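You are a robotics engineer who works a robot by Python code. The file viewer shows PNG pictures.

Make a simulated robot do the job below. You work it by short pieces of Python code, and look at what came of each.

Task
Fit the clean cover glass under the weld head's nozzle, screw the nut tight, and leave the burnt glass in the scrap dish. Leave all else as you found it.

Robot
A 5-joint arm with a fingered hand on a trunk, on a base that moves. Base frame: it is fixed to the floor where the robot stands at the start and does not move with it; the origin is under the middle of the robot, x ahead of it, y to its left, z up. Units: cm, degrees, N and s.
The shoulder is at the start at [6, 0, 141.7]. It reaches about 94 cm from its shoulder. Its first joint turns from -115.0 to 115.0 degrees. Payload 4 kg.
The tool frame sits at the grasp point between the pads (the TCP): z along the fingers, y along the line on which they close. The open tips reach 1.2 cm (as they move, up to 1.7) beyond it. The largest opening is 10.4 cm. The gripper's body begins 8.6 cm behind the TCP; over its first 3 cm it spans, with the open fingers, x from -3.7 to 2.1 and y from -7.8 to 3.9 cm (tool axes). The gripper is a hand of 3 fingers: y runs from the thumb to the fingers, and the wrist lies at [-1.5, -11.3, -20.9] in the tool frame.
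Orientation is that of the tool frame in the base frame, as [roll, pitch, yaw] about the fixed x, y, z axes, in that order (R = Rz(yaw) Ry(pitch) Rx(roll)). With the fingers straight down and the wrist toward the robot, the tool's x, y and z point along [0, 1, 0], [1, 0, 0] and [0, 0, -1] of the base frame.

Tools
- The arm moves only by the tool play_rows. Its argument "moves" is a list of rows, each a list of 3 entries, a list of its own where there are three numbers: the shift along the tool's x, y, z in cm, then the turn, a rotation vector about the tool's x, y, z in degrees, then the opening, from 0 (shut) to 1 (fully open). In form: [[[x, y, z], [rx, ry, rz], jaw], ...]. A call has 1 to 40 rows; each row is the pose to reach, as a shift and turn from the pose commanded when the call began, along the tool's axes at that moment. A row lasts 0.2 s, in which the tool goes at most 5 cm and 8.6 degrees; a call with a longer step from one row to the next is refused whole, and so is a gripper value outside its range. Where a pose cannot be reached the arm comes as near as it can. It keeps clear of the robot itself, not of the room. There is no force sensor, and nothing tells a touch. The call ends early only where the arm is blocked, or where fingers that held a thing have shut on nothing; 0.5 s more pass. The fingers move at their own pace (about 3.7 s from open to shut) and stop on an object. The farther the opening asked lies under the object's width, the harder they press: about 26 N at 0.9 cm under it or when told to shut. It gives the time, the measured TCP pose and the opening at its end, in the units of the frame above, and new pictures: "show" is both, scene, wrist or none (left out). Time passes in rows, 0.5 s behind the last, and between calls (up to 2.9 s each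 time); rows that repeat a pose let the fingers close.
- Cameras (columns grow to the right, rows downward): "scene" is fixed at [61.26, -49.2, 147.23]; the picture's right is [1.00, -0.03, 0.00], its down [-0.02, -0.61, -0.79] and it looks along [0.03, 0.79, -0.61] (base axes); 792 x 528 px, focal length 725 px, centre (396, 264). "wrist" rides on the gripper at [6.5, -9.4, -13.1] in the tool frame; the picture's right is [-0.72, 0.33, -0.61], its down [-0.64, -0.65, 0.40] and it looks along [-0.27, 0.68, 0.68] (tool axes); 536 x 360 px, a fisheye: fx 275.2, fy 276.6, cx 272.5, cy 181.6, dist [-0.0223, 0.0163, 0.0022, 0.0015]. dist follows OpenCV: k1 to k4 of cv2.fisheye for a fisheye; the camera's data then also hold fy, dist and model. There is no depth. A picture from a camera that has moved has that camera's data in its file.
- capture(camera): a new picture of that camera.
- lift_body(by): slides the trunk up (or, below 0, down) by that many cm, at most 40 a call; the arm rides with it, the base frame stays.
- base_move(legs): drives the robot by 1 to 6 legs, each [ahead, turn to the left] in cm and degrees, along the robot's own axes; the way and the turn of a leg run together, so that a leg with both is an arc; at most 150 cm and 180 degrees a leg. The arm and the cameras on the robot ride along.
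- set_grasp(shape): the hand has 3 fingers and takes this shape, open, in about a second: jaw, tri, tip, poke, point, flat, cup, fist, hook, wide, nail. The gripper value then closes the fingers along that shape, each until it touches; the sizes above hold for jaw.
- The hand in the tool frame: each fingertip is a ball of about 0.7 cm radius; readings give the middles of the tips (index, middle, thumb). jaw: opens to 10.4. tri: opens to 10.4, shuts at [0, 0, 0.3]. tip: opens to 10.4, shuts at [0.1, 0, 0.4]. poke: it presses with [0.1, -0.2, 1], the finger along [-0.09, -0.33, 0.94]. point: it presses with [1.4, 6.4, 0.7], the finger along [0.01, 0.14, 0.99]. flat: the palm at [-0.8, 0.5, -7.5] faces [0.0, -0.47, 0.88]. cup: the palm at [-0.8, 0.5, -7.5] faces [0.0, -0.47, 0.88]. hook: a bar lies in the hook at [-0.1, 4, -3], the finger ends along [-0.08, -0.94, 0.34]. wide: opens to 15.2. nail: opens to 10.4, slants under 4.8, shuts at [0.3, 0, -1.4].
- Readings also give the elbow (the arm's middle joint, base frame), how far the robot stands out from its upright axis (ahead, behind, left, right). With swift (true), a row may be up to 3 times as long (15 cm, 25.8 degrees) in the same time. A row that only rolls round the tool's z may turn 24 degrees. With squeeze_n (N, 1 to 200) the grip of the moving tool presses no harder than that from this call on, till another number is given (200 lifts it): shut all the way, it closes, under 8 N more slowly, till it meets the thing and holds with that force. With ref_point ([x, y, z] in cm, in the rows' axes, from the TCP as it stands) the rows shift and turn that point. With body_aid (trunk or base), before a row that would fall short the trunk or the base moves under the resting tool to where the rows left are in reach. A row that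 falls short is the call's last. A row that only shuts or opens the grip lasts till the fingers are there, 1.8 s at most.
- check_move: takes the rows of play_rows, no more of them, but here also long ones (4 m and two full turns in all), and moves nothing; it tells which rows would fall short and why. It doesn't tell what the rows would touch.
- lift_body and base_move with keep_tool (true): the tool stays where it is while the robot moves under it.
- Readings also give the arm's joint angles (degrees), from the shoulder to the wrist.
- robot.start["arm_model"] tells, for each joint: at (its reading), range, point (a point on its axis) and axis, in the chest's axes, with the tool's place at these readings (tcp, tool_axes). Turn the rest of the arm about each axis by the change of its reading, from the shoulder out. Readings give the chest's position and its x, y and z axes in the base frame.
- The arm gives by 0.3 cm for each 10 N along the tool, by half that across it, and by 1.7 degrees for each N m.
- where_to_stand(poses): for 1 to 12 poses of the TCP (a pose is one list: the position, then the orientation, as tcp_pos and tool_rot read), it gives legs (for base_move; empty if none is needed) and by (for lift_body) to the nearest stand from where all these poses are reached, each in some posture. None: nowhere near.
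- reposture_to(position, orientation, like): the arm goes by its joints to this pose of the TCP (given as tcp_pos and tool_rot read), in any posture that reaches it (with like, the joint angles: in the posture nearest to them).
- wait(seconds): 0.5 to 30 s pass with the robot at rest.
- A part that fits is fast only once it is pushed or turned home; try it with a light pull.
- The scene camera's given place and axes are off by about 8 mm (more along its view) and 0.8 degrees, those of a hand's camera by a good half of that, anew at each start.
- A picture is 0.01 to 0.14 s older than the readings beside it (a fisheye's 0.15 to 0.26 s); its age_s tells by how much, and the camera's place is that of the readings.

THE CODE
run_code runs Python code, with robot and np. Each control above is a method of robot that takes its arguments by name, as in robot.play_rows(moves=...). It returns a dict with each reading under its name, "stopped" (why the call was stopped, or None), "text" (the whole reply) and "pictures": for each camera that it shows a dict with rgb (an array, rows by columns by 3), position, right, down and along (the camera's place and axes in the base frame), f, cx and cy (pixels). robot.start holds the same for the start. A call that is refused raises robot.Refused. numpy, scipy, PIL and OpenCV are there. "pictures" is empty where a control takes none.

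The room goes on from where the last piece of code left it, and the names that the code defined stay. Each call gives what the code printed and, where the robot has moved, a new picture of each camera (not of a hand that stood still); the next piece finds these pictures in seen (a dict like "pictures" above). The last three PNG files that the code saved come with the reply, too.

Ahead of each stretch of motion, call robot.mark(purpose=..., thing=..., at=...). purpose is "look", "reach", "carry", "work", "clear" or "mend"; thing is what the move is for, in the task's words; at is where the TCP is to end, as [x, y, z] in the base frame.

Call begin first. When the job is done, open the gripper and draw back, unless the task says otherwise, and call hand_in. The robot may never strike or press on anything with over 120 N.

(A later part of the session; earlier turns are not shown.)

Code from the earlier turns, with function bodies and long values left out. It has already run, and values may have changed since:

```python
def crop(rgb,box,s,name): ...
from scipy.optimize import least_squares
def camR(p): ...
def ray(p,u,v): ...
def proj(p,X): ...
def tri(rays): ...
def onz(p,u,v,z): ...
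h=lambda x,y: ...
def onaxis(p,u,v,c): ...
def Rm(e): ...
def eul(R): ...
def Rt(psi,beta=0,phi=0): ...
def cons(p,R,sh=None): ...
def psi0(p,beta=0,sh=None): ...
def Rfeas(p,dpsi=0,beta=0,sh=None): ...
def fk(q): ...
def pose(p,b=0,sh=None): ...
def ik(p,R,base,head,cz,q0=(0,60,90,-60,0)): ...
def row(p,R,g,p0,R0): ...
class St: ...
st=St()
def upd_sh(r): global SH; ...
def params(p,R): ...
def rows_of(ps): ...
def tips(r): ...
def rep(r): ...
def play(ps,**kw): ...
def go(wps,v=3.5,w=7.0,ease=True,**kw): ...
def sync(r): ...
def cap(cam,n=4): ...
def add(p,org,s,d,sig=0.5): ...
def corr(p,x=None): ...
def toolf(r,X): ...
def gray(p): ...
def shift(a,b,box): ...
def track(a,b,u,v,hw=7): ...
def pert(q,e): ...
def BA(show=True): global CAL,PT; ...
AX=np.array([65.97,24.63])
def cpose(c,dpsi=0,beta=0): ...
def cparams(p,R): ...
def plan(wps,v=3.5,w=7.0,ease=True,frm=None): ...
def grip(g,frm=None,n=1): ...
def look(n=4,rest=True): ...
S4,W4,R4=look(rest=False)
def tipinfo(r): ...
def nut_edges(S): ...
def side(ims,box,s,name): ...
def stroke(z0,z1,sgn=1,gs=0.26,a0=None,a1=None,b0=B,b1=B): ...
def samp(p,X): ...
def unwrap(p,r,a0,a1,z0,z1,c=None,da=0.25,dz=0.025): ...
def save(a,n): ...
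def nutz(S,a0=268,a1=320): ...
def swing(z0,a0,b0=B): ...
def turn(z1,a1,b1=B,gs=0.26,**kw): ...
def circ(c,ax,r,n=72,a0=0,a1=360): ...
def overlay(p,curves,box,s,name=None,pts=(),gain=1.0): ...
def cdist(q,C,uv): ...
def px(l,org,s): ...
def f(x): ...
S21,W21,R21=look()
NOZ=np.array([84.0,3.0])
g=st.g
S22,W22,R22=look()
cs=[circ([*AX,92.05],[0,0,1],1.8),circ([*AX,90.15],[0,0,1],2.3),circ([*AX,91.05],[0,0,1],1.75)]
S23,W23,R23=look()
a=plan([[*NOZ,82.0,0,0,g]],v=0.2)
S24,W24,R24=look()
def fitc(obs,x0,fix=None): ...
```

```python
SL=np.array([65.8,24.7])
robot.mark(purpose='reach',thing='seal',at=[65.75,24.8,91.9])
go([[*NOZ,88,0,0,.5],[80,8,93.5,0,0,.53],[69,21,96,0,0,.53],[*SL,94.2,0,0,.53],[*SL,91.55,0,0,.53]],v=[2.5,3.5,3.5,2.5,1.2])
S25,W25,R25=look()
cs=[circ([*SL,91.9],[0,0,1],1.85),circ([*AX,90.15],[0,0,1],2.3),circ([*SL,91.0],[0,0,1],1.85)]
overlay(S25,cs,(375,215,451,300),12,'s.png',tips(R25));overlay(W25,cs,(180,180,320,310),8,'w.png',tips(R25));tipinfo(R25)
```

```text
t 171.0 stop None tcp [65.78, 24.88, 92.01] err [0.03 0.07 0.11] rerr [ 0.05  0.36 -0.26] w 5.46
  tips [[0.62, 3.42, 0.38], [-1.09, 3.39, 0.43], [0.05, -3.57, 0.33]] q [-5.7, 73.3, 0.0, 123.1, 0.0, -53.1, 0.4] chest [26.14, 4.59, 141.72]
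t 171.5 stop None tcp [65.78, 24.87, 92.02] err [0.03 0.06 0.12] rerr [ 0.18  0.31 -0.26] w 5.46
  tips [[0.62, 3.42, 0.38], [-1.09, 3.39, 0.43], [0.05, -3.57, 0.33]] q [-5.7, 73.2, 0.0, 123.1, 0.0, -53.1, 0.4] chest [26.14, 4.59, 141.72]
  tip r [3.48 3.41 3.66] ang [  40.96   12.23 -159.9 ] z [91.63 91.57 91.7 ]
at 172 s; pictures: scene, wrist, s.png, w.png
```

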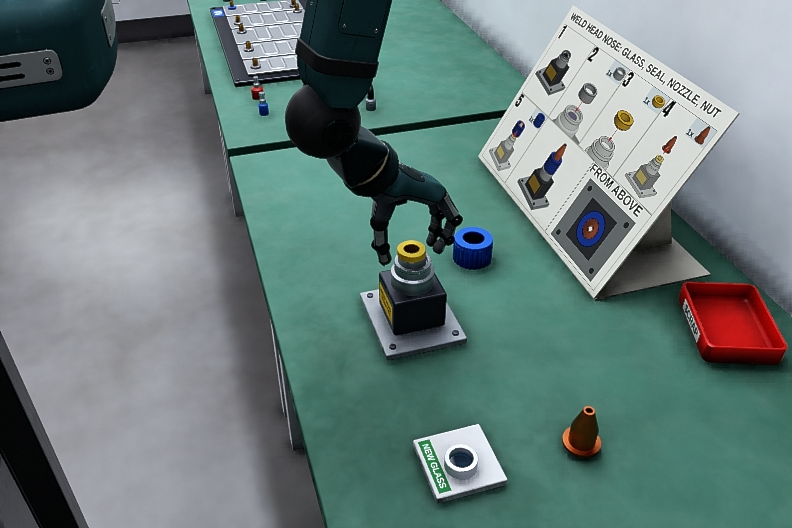

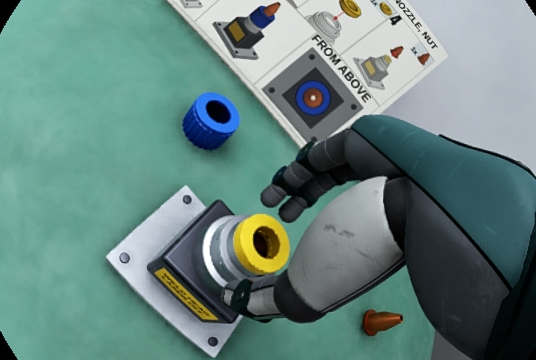

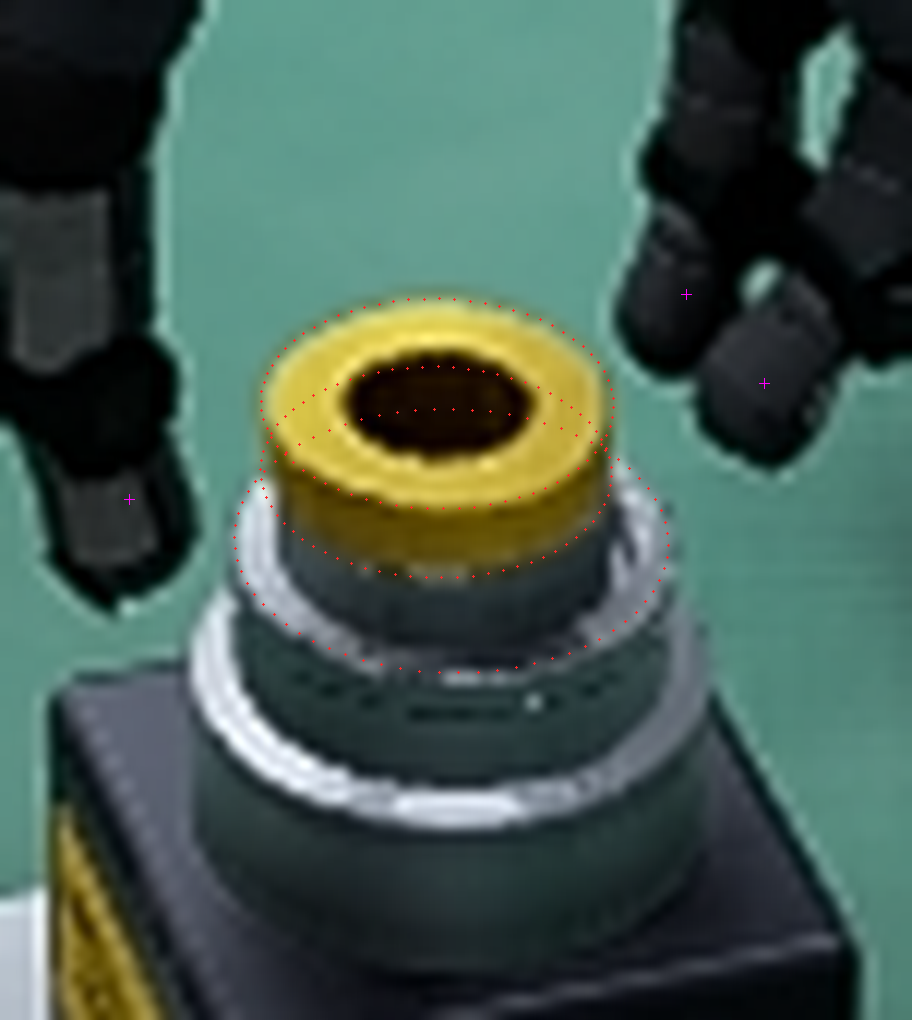

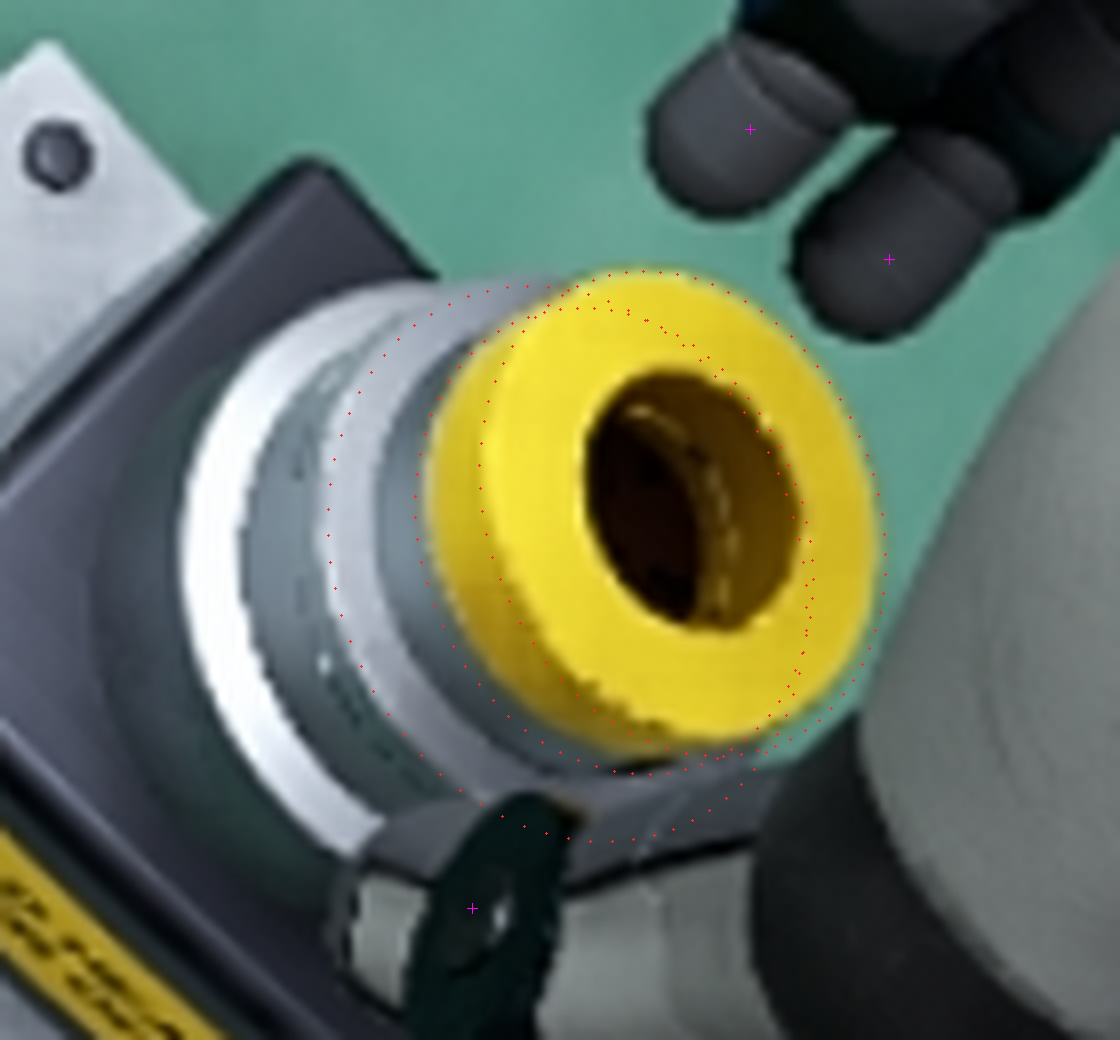

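```python
robot.mark(purpose='carry',thing='seal',at=[65.8,24.8,94.6])
SL=np.array([65.83,24.68])
a=plan([[*SL,91.48,0,0,.48]]);r=play(a+grip(0.14,frm=a[-1]),squeeze_n=6);tipinfo(r)
S26,W26,R26=look()
go([[*SL,94.3,0,0,st.g]],v=0.7)
S27,W27,R27=look()
side([S26,S27],(375,200,451,300),10,'s.png');side([W26,W27],(180,180,320,310),6,'w.png')
```

```text
t 173.0 stop None tcp [65.79, 24.88, 92.02] err [0.01 0.09 0.19] rerr [ 0.09  0.27 -0.22] w 2.95
  tips [[0.61, 2.04, 0.38], [-1.07, 2.18, 0.34], [0.01, -2.27, 0.36]] q [-5.7, 73.3, 0.0, 123.1, 0.0, -53.2, 0.4] chest [26.15, 4.59, 141.72]
  tip r [2.18 2.26 2.35] ang [  50.34    5.78 -162.1 ] z [91.64 91.67 91.67]
t 173.5 stop None tcp [65.79, 24.87, 92.02] err [0.01 0.08 0.19] rerr [ 0.09  0.27 -0.32] w 2.83
  tips [[0.61, 2.04, 0.38], [-1.07, 2.18, 0.34], [0.01, -2.27, 0.36]] q [-5.7, 73.2, 0.0, 123.1, 0.0, -53.2, 0.4] chest [26.14, 4.59, 141.72]
t 174.9 stop None tcp [65.82, 24.83, 94.64] err [ 0.04  0.04 -0.01] rerr [ 0.09  0.27 -0.32] w 2.89
  tips [[0.61, 2.04, 0.38], [-1.11, 2.1, 0.34], [0.01, -2.27, 0.36]] q [-5.7, 68.3, 0.0, 126.9, 0.0, -52.0, 0.4] chest [26.14, 4.59, 141.71]
t 175.4 stop None tcp [65.84, 24.84, 94.64] err [ 0.06  0.05 -0.01] rerr [ 0.09  0.27 -0.32] w 2.89
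  tips [[0.61, 2.04, 0.38], [-1.11, 2.1, 0.34], [0.01, -2.27, 0.36]] q [-5.7, 68.3, 0.0, 126.9, 0.0, -52.0, 0.4] chest [26.14, 4.59, 141.72]
at 175 s; pictures: scene, wrist, s.png, w.png
```

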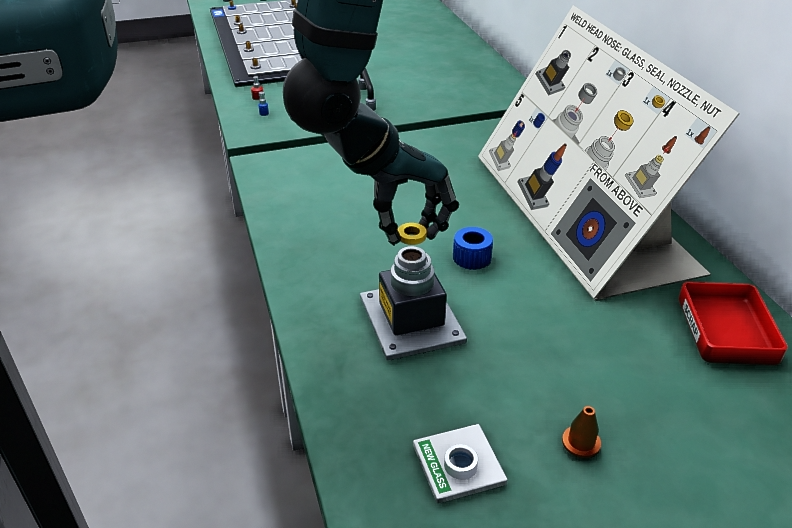

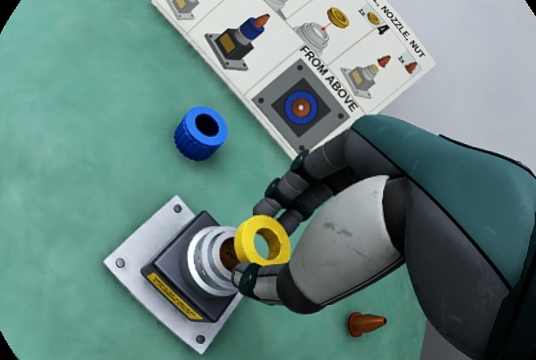

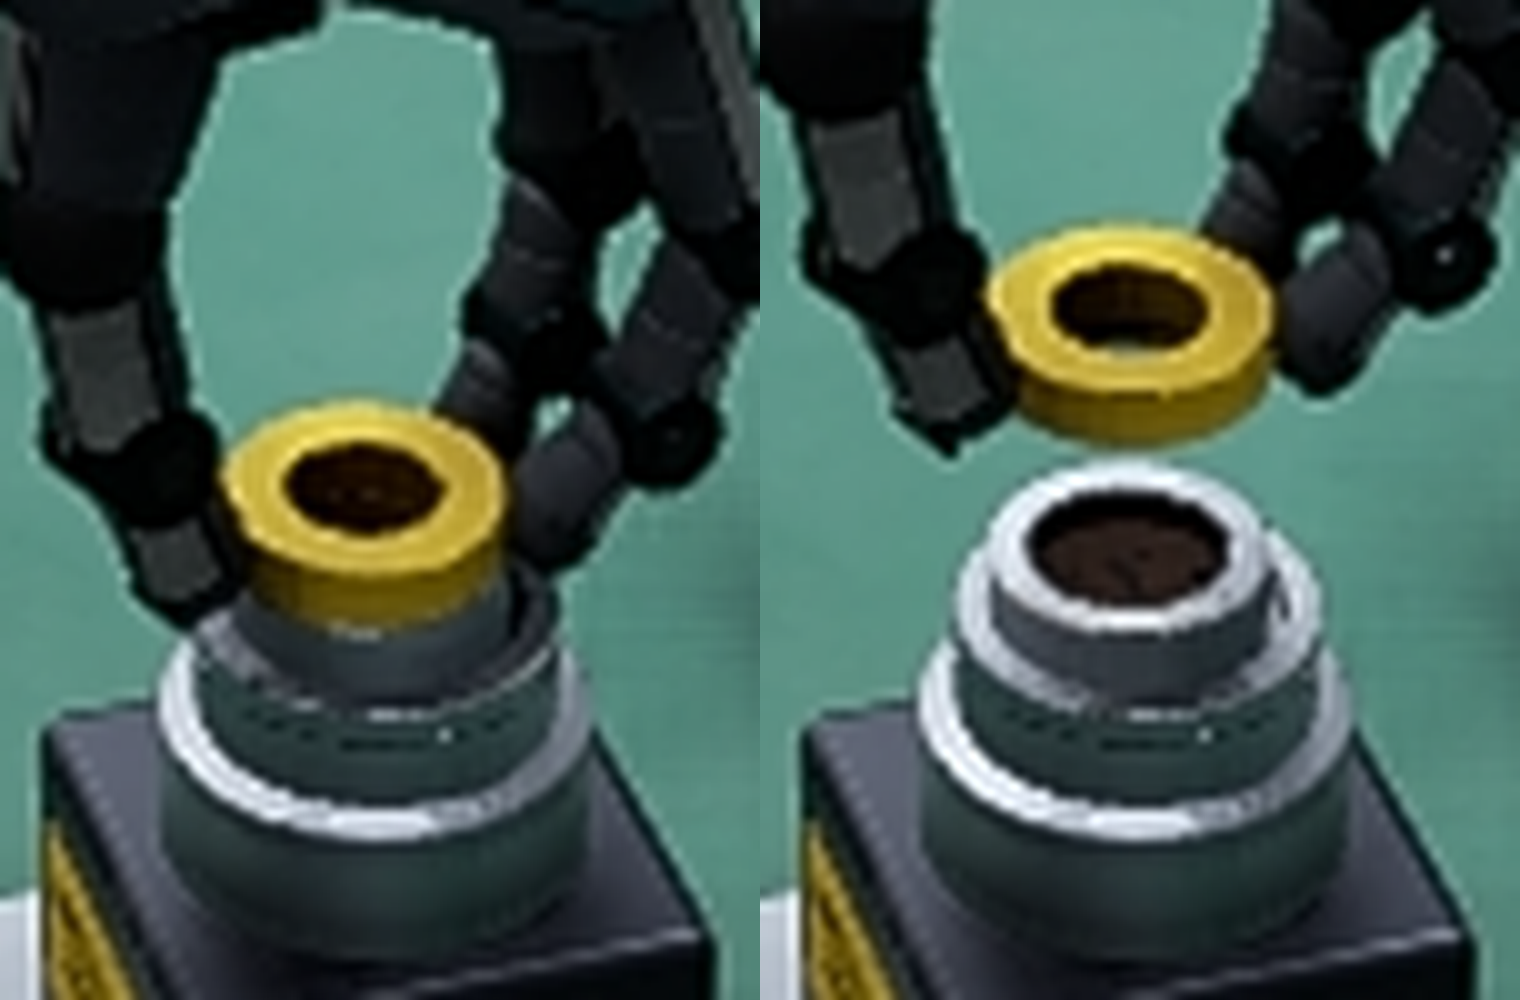

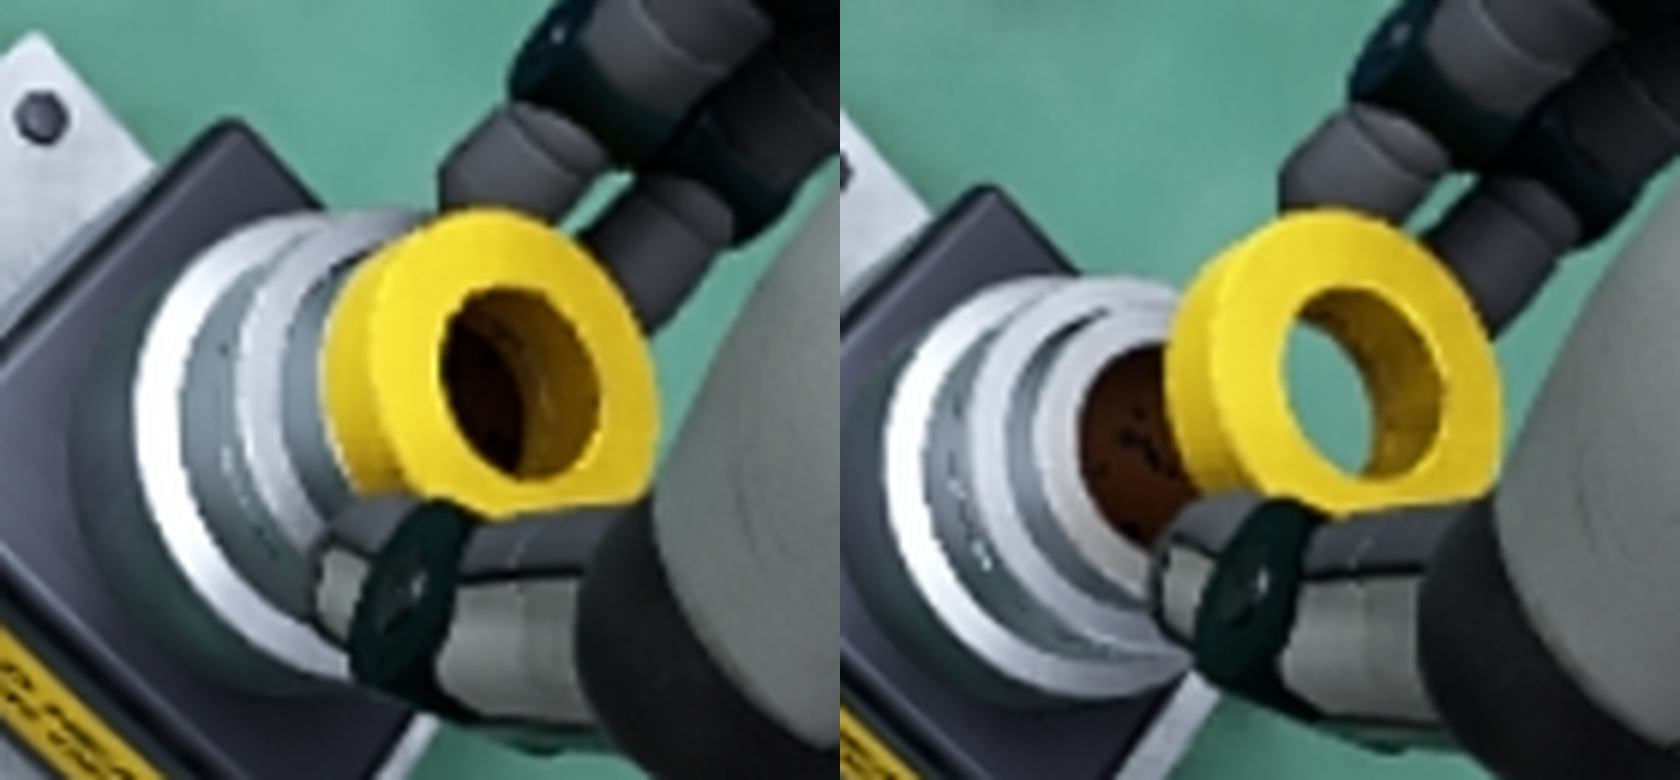

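```python
SEAL=np.array([79.5,11.0]);g=st.g
robot.mark(purpose='carry',thing='seal',at=[*SEAL,81.3])
go([[70,20.5,94.6,0,0,g],[78,12.7,90,0,0,g],[*SEAL,85,0,0,g],[*SEAL,82.0,0,0,g],[*SEAL,80.93,0,0,g]],v=[3,3.5,3,2,0.4])
S28,W28,R28=look()
side([W27,W28],(180,180,320,310),6,'w.png');crop(S28['rgb'],(490,330,590,420),8,'s.png')
cs=[circ([*AX,90.15],[0,0,1],2.3),circ([*AX,91.0],[0,0,1],1.75)]
overlay(S28,cs,(380,228,446,300),14,'s2.png');
```

```text
t 178.2 stop None tcp [79.41, 11.12, 81.27] err [-0.08  0.   -0.01] rerr [-0.11  0.09 -0.08] w 2.81
  tips [[0.58, 2.03, 0.4], [-1.14, 2.13, 0.24], [0.01, -2.27, 0.36]] q [16.7, 90.3, 0.0, 91.5, 0.0, -38.7, 0.0] chest [26.15, 4.58, 141.71]
t 178.7 stop None tcp [79.42, 11.12, 81.27] err [-0.07  0.   -0.01] rerr [-0.11  0.09 -0.08] w 2.81
  tips [[0.58, 2.03, 0.4], [-1.14, 2.13, 0.24], [0.01, -2.27, 0.36]] q [16.7, 90.3, 0.0, 91.5, 0.0, -38.7, 0.0] chest [26.14, 4.58, 141.71]
at 179 s; pictures: scene, wrist, w.png, s.png, s2.png
```

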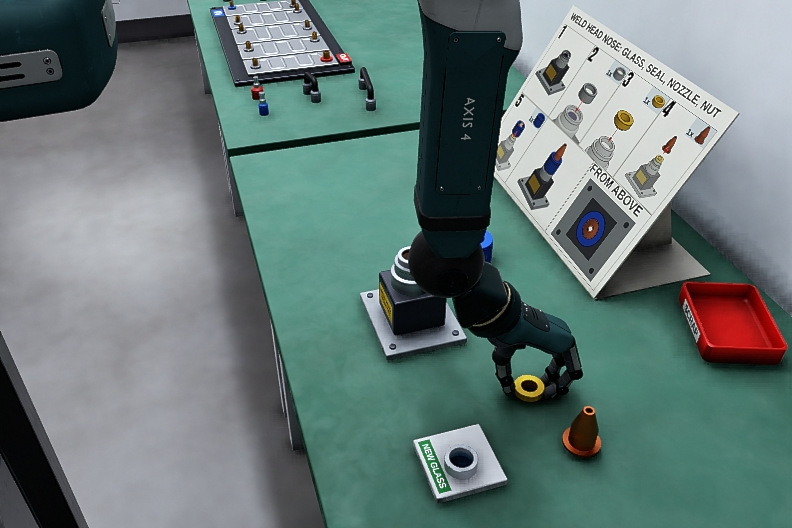

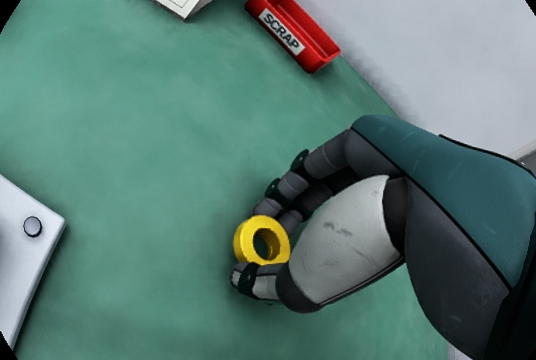

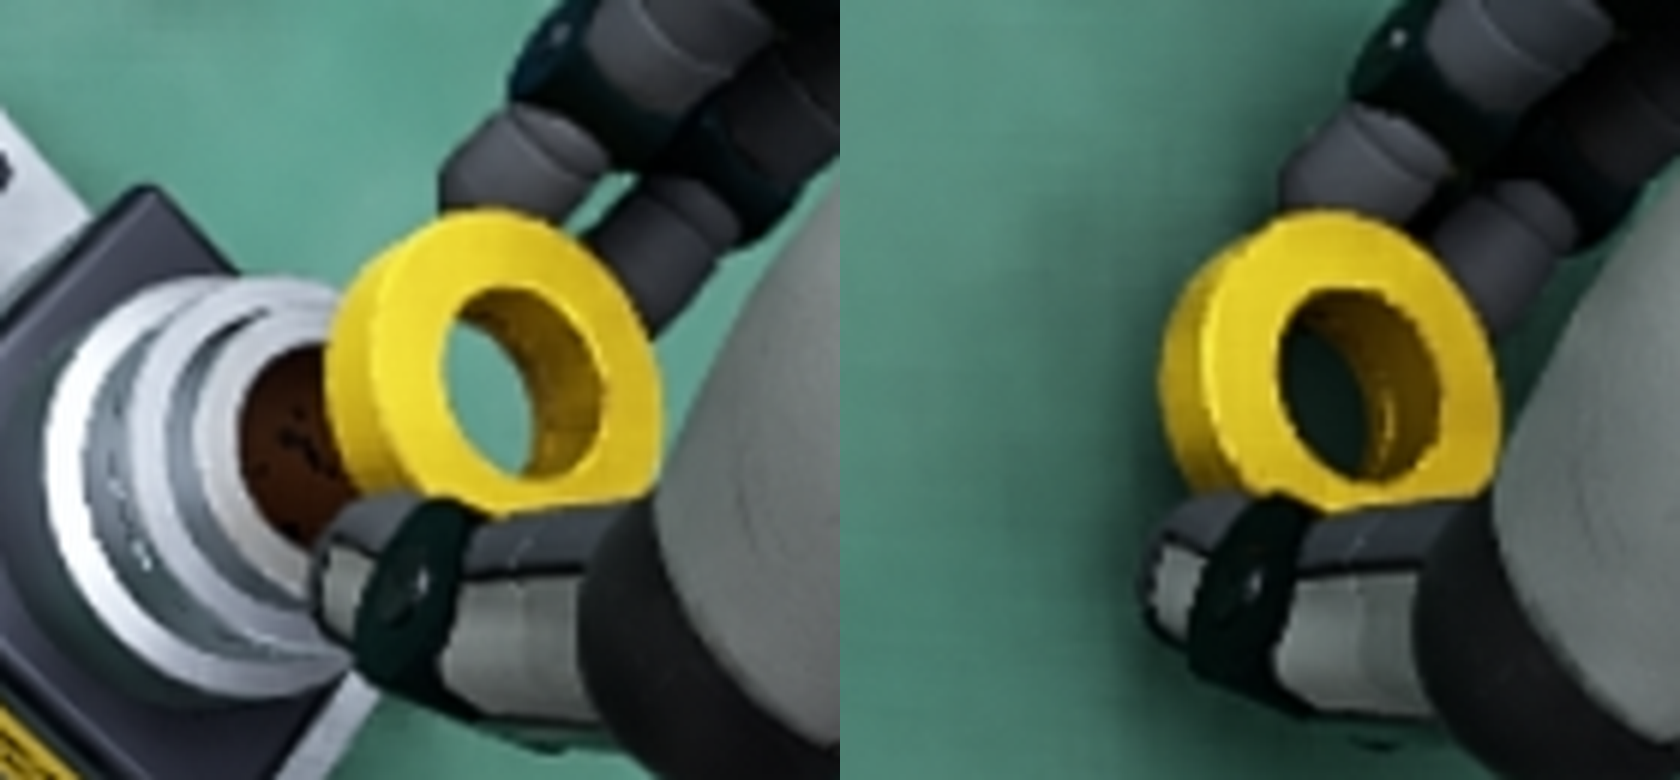

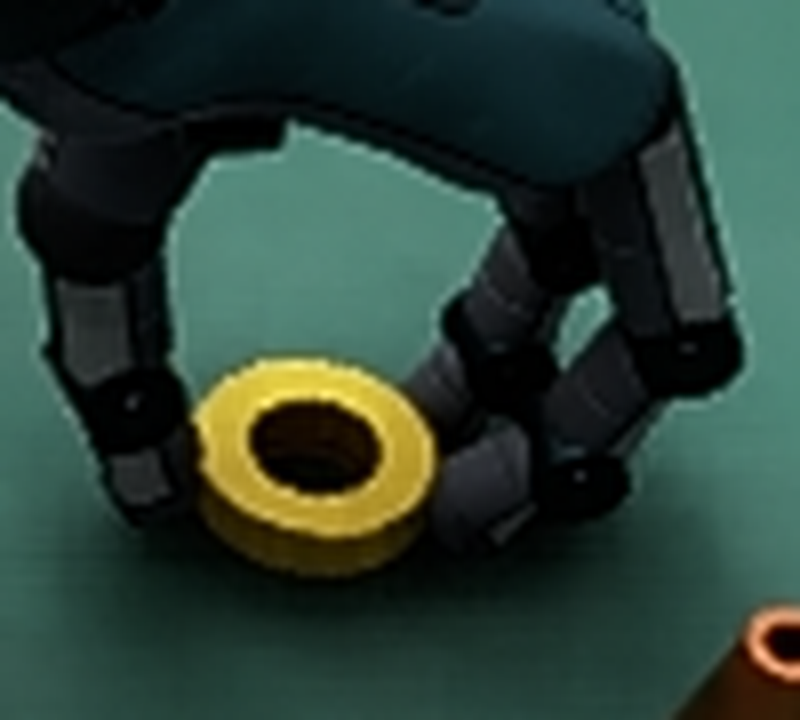

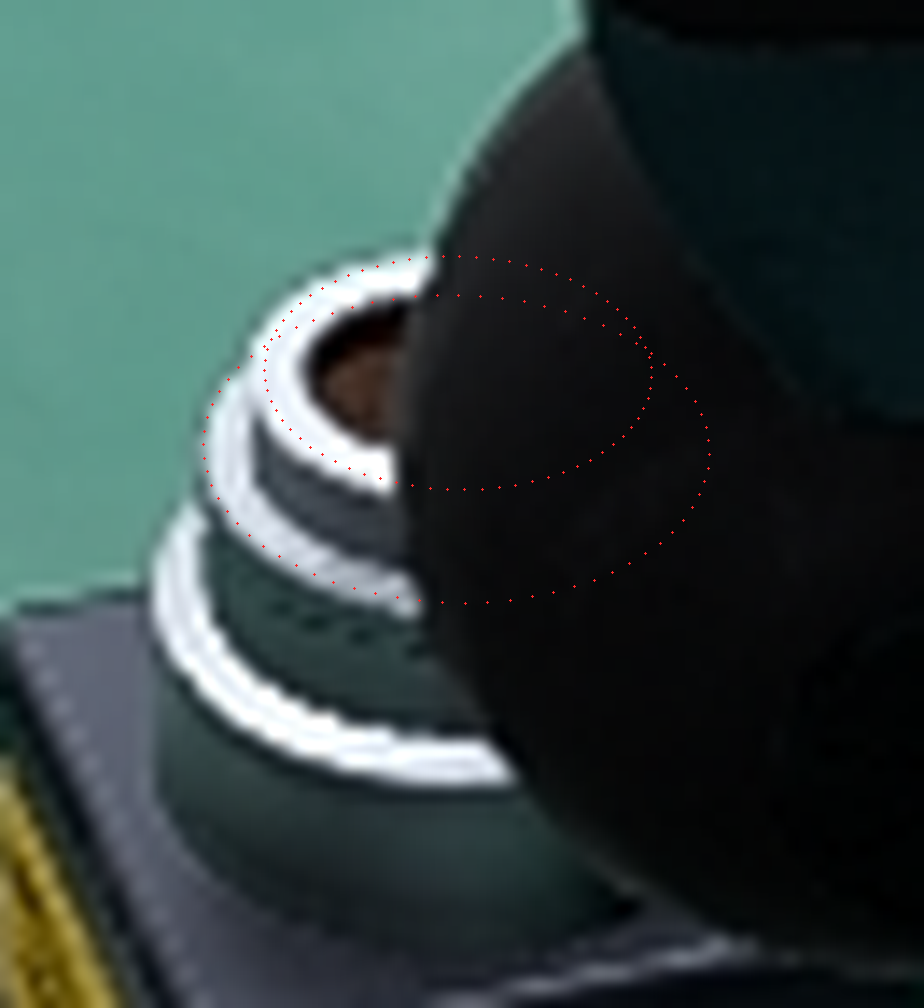

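```python
robot.mark(purpose='clear',thing='seal',at=[*SEAL,85])
play(grip(0.5));S29=cap('scene');W29=cap('wrist');print(shift(S28,S29,(519,378,540,394)))
GL=np.array([65.85,24.6])
robot.mark(purpose='reach',thing='burnt glass',at=[65.8,24.7,91.15])
go([[*SEAL,84.5,0,0,.52],[77,14,92,0,0,.53],[69,21.3,95,0,0,.53],[*GL,93.3,0,0,.53],[*GL,90.75,0,0,.53]],v=[2.5,3.5,3.5,2.5,1.2])
S30,W30,R30=look()
cs=[circ([*GL,91.0],[0,0,1],1.75),circ([*AX,90.15],[0,0,1],2.3)]
overlay(S30,cs,(375,215,451,300),12,'s.png',tips(R30));overlay(W30,cs,(180,180,320,310),8,'w.png',tips(R30));tipinfo(R30)
```

```text
t 180.0 stop None tcp [79.42, 11.12, 81.28] err [-0.07  0.    0.  ] rerr [-0.11  0.09 -0.08] w 5.14
  tips [[0.69, 3.31, 0.4], [-1.17, 3.28, 0.39], [0.04, -3.42, 0.31]] q [16.7, 90.3, 0.0, 91.5, 0.0, -38.7, 0.0] chest [26.14, 4.58, 141.72]
[-0.31  0.64]
t 183.0 stop None tcp [65.76, 24.77, 91.15] err [-0.04  0.06  0.05] rerr [-0.09  0.18  0.1 ] w 5.42
  tips [[0.59, 3.55, 0.45], [-1.2, 3.41, 0.37], [-0.05, -3.48, 0.29]] q [-5.6, 74.7, 0.0, 122.0, 0.0, -53.5, 0.0] chest [26.14, 4.59, 141.72]
t 183.5 stop None tcp [65.77, 24.77, 91.16] err [-0.03  0.06  0.06] rerr [-0.04  0.09  0.1 ] w 5.42
  tips [[0.59, 3.55, 0.45], [-1.2, 3.41, 0.37], [-0.05, -3.48, 0.29]] q [-5.6, 74.6, 0.0, 122.0, 0.0, -53.6, 0.0] chest [26.14, 4.59, 141.72]
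  tip r [3.52 3.44 3.6 ] ang [  38.98    9.1  -156.79] z [90.7  90.78 90.88]
at 184 s; pictures: scene, wrist, s.png, w.png
```

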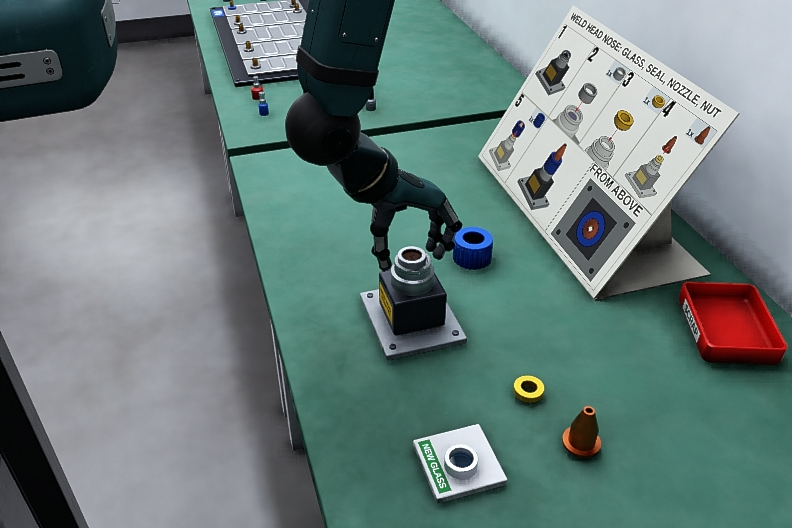

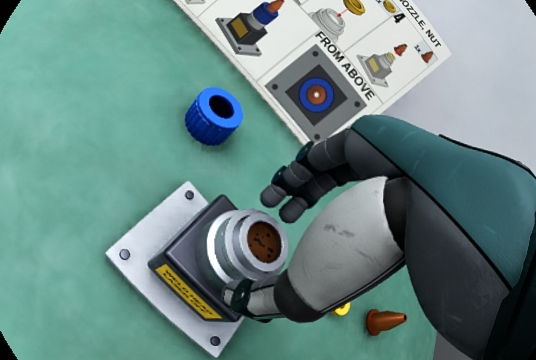

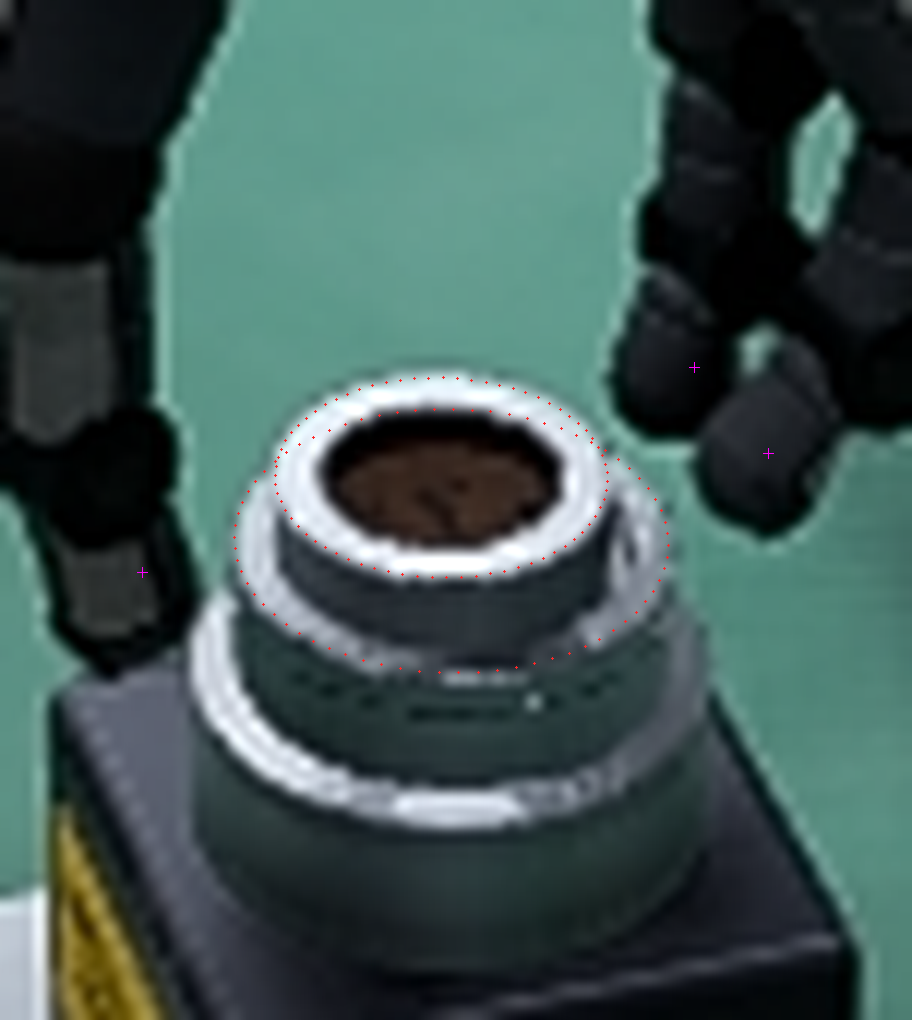

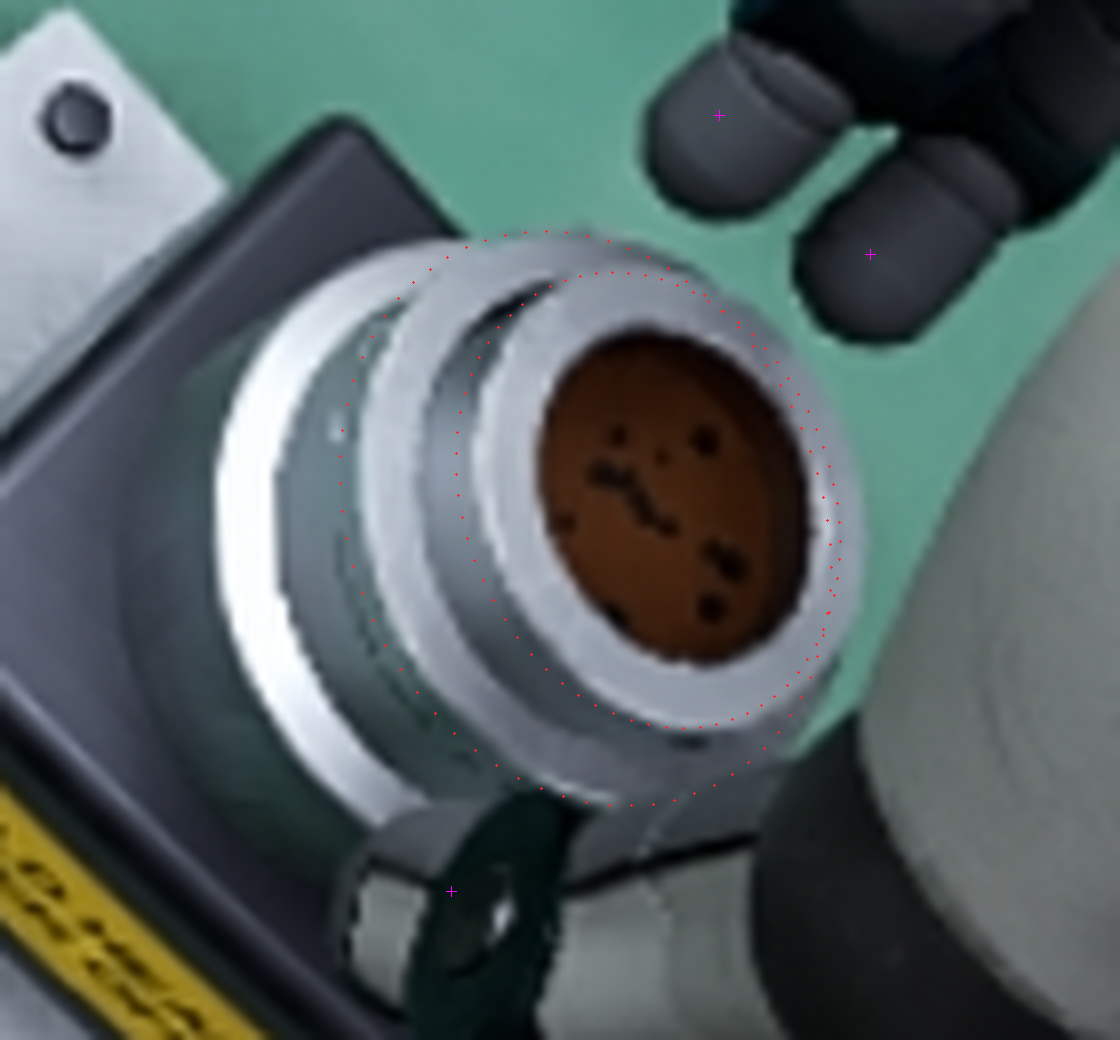

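```python
robot.mark(purpose='carry',thing='burnt glass',at=[65.8,24.7,94.6])
GL=np.array([65.88,24.6])
a=plan([[*GL,90.68,0,0,.48]]);r=play(a+grip(0.14,frm=a[-1]),squeeze_n=6);tipinfo(r)
S31,W31,R31=look()
go([[*GL,94.3,0,0,st.g]],v=0.7)
S32,W32,R32=look()
side([S31,S32],(375,200,451,300),10,'s.png');side([W31,W32],(180,180,320,310),6,'w.png')
```

```text
t 185.1 stop None tcp [66.06, 24.73, 91.22] err [0.23 0.02 0.19] rerr [ 0.04 -0.09  0.12] w 3.07
  tips [[0.6, 2.33, 0.45], [-1.08, 2.38, 0.39], [-0.01, -2.28, 0.3]] q [-5.5, 74.5, 0.0, 121.9, 0.0, -53.5, 0.0] chest [26.13, 4.57, 141.72]
  tip r [2.54 2.71 2.16] ang [  40.65    3.47 -155.29] z [90.77 90.83 90.92]
t 185.6 stop None tcp [66.07, 24.74, 91.22] err [0.24 0.03 0.19] rerr [ 0.04 -0.09  0.12] w 2.98
  tips [[0.6, 2.33, 0.45], [-1.08, 2.38, 0.39], [-0.01, -2.28, 0.3]] q [-5.5, 74.5, 0.0, 121.9, 0.0, -53.5, 0.0] chest [26.14, 4.57, 141.72]
t 187.1 stop None tcp [65.82, 24.67, 94.72] err [-0.01 -0.04  0.07] rerr [-0.09  0.18  0.02] w 2.81
  tips [[0.65, 2.23, 0.43], [-1.16, 2.26, 0.44], [-0.01, -2.28, 0.3]] q [-5.6, 68.3, 0.0, 127.0, 0.0, -52.1, 0.0] chest [26.13, 4.59, 141.71]
t 187.6 stop None tcp [65.85, 24.68, 94.71] err [ 0.02 -0.03  0.06] rerr [-0.04  0.09  0.02] w 2.81
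  tips [[0.65, 2.23, 0.43], [-1.16, 2.26, 0.44], [-0.01, -2.28, 0.3]] q [-5.6, 68.3, 0.0, 127.0, 0.0, -52.1, 0.0] chest [26.14, 4.59, 141.72]
at 188 s; pictures: scene, wrist, s.png, w.png
```

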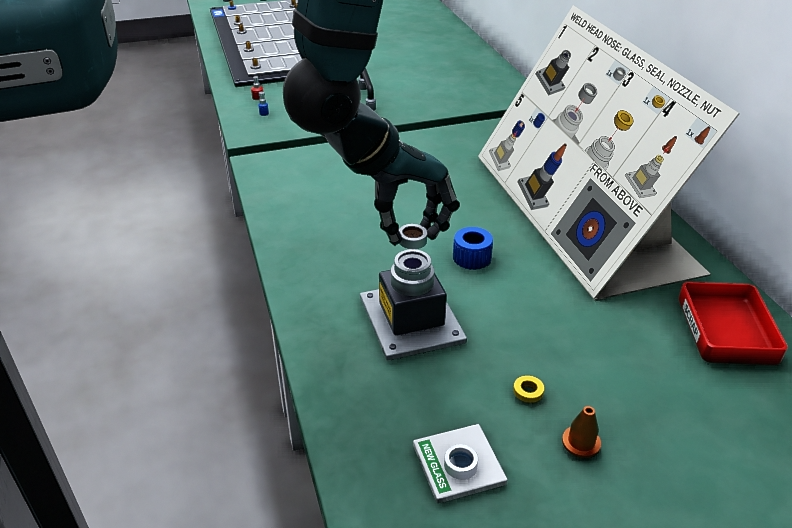

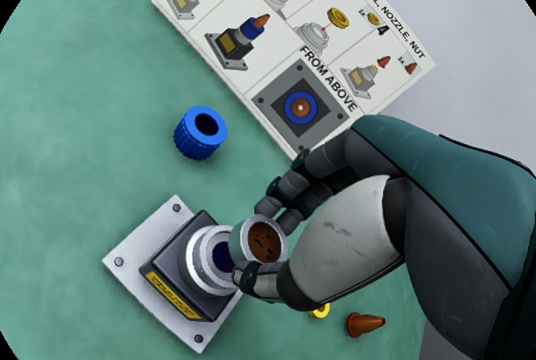

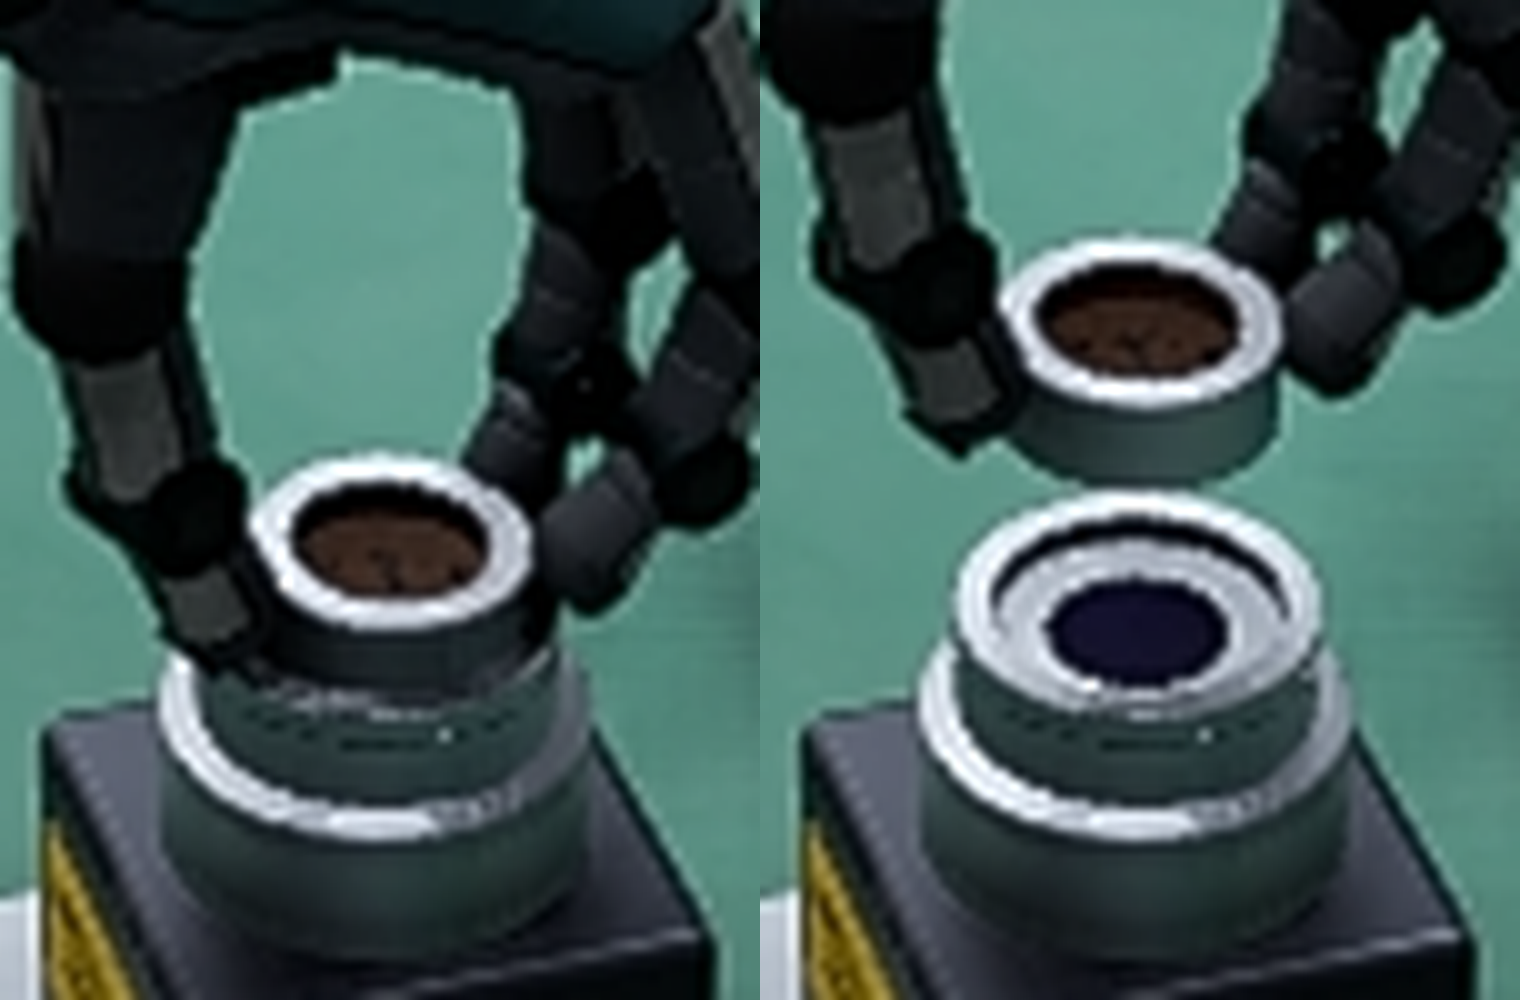

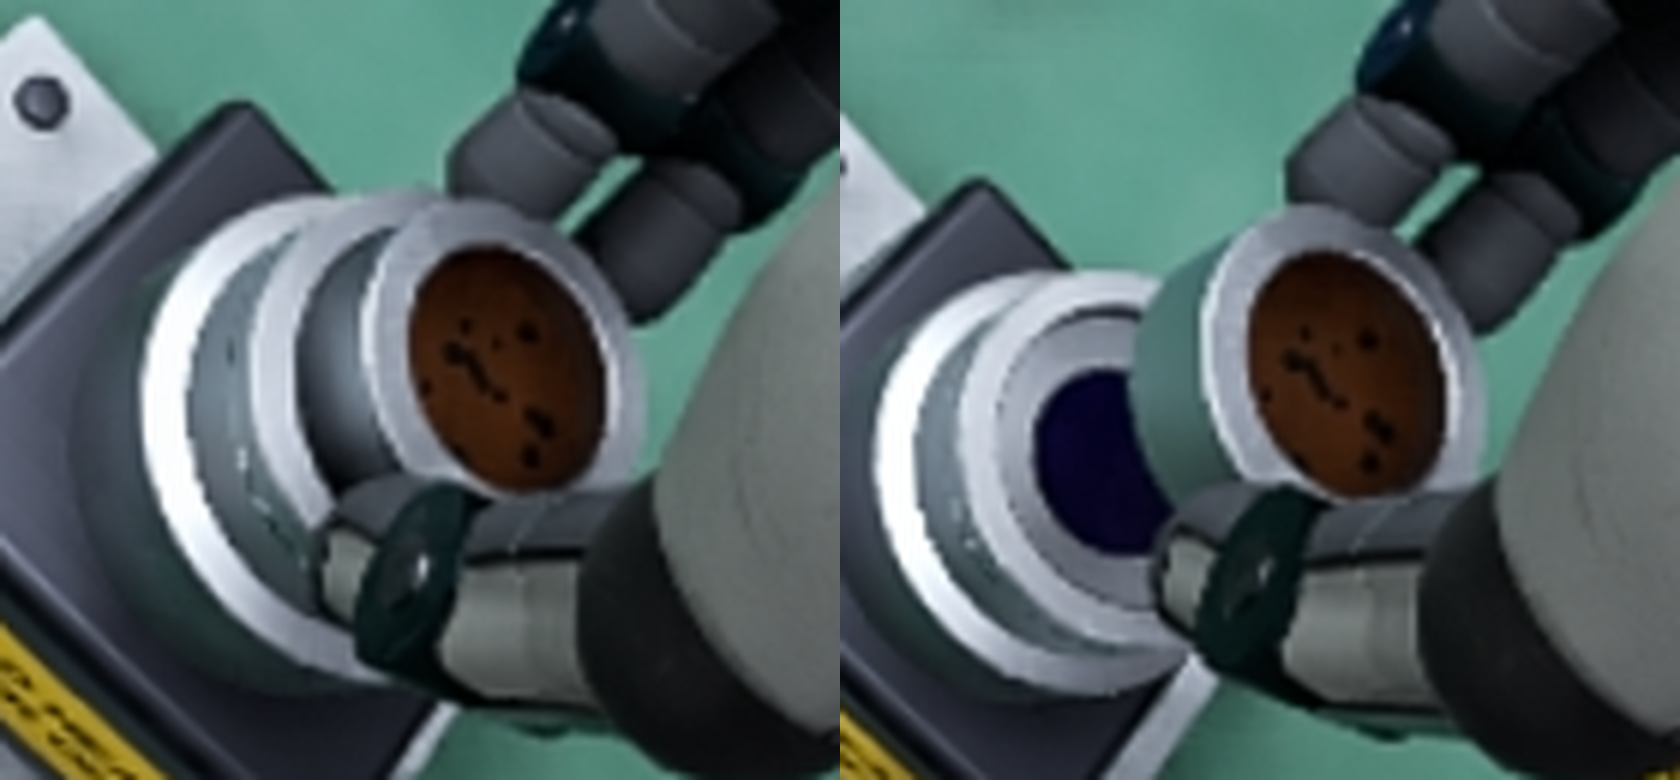

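```python
dd=lambda x,y:(660+x/7,260+y/7)
sc=[dd(172,160),dd(655,180),dd(885,615),dd(350,603)]; wc=[(1050/4,203/4),(1083/4,131/4),(1325/4,182/4),(1325/4,262/4)]
for a,b in zip(sc,wc): print(tri([ray(corr(S32),*a),ray(corr(W4),*b)]),onz(corr(S32),*a,83.0))
D=np.mean([onz(corr(S32),*a,83.0) for a in sc],0);print(D)
DISH=np.array([D[0]-0.1,D[1]-1.0]);g=st.g
ps=plan([[72,23.5,96,0,0,g],[95,19.5,97.5,0,-6,g],[*DISH,98.6,0,-8,g]],v=3.5)
print(len(ps),robot.check_move(moves=rows_of(ps))['text'],ik(ps[-1][0],ps[-1][1],[26.14,4.59],20.1,141.7),ps[-1][0]+ps[-1][1]@[6.5,-9.4,-13.1])
```

```text
(array([104.05,  27.78,  82.83]), [np.float64(0.07936130149011966), np.float64(0.07936130149011195)]) [103.85  27.46  83.  ]
(array([113.52,  27.09,  82.54]), [np.float64(0.007566259938062854), np.float64(0.007566259938031892)]) [113.13  26.52  83.  ]
(array([112.12,  14.55,  82.81]), [np.float64(0.047978270413574456), np.float64(0.04797827041355181)]) [112.02  14.42  83.  ]
(array([102.88,  15.38,  82.84]), [np.float64(0.1413320572444533), np.float64(0.141332057244467)]) [102.63  15.05  83.  ]
[107.91  20.86  83.  ]
15 every row is in reach
fingertips at the last pose, as now bent (base frame): [[109.9, 20.8, 98.8], [110.3, 19.1, 98.8], [105.7, 19.6, 98.3]] (array([11.27, 88.4 , 43.36,  3.23,  0.01]), np.float64(0.01), np.float64(138.9)) [ 95.75  24.7  110.61]
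at 188 s; pictures: scene, wrist
```

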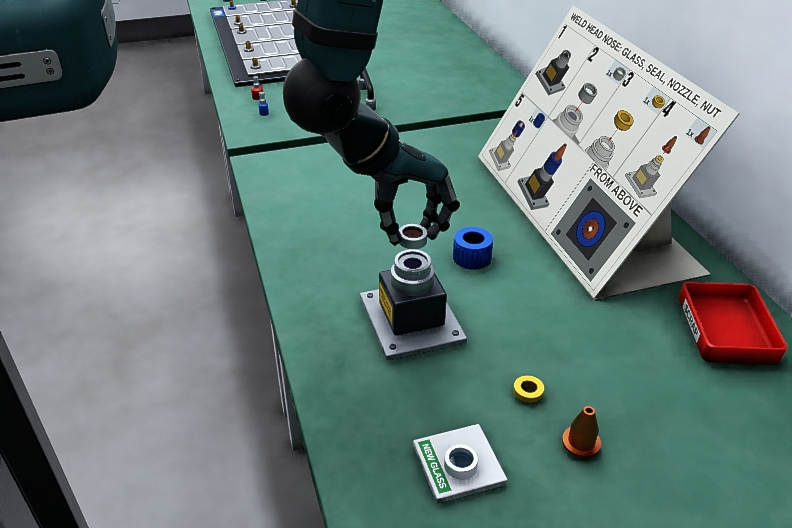

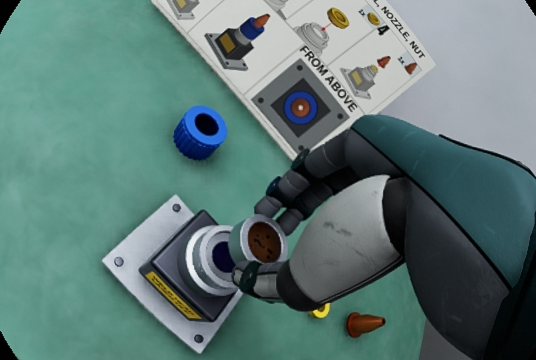

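```python
DISH=np.array([108.0,20.0])
robot.mark(purpose='carry',thing='burnt glass',at=[*DISH,82.0])
go([[72,23.5,96,0,0,g],[95,19.8,97.5,0,-5,g],[*DISH,98.6,0,-7,g]],v=3.5)
def lift(by):
    z0=st.r['chest position'][2]; r=robot.lift_body(by=by); st.p=st.p+[0,0,by]; st.r=r; rep(r); return r
lift(-14)
S33,W33,R33=look(rest=False)
crop(S33['rgb'],(590,200,792,380),6,'s.png')
```

```text
t 191.1 stop None tcp [107.96, 20.19, 98.92] err [ 0.02  0.08 -0.03] rerr [-0.05  0.3  -0.07] w 3.08
  tips [[0.65, 2.23, 0.43], [-1.16, 2.26, 0.44], [-0.01, -2.28, 0.3]] q [11.3, 89.6, 0.0, 40.3, 0.0, 6.4, 0.0] chest [26.16, 4.59, 141.72]
t 193.1 stop None tcp [107.95, 20.1, 84.92] err [ 0.01 -0.01 -0.03] rerr [-0.03  0.2  -0.07] w 3.03
  tips [[0.65, 2.23, 0.43], [-1.16, 2.26, 0.44], [-0.01, -2.28, 0.3]] q [11.3, 89.5, 0.0, 40.5, 0.0, 6.1, 0.0] chest [26.24, 4.52, 127.78]
at 193 s; pictures: scene, wrist, s.png
```

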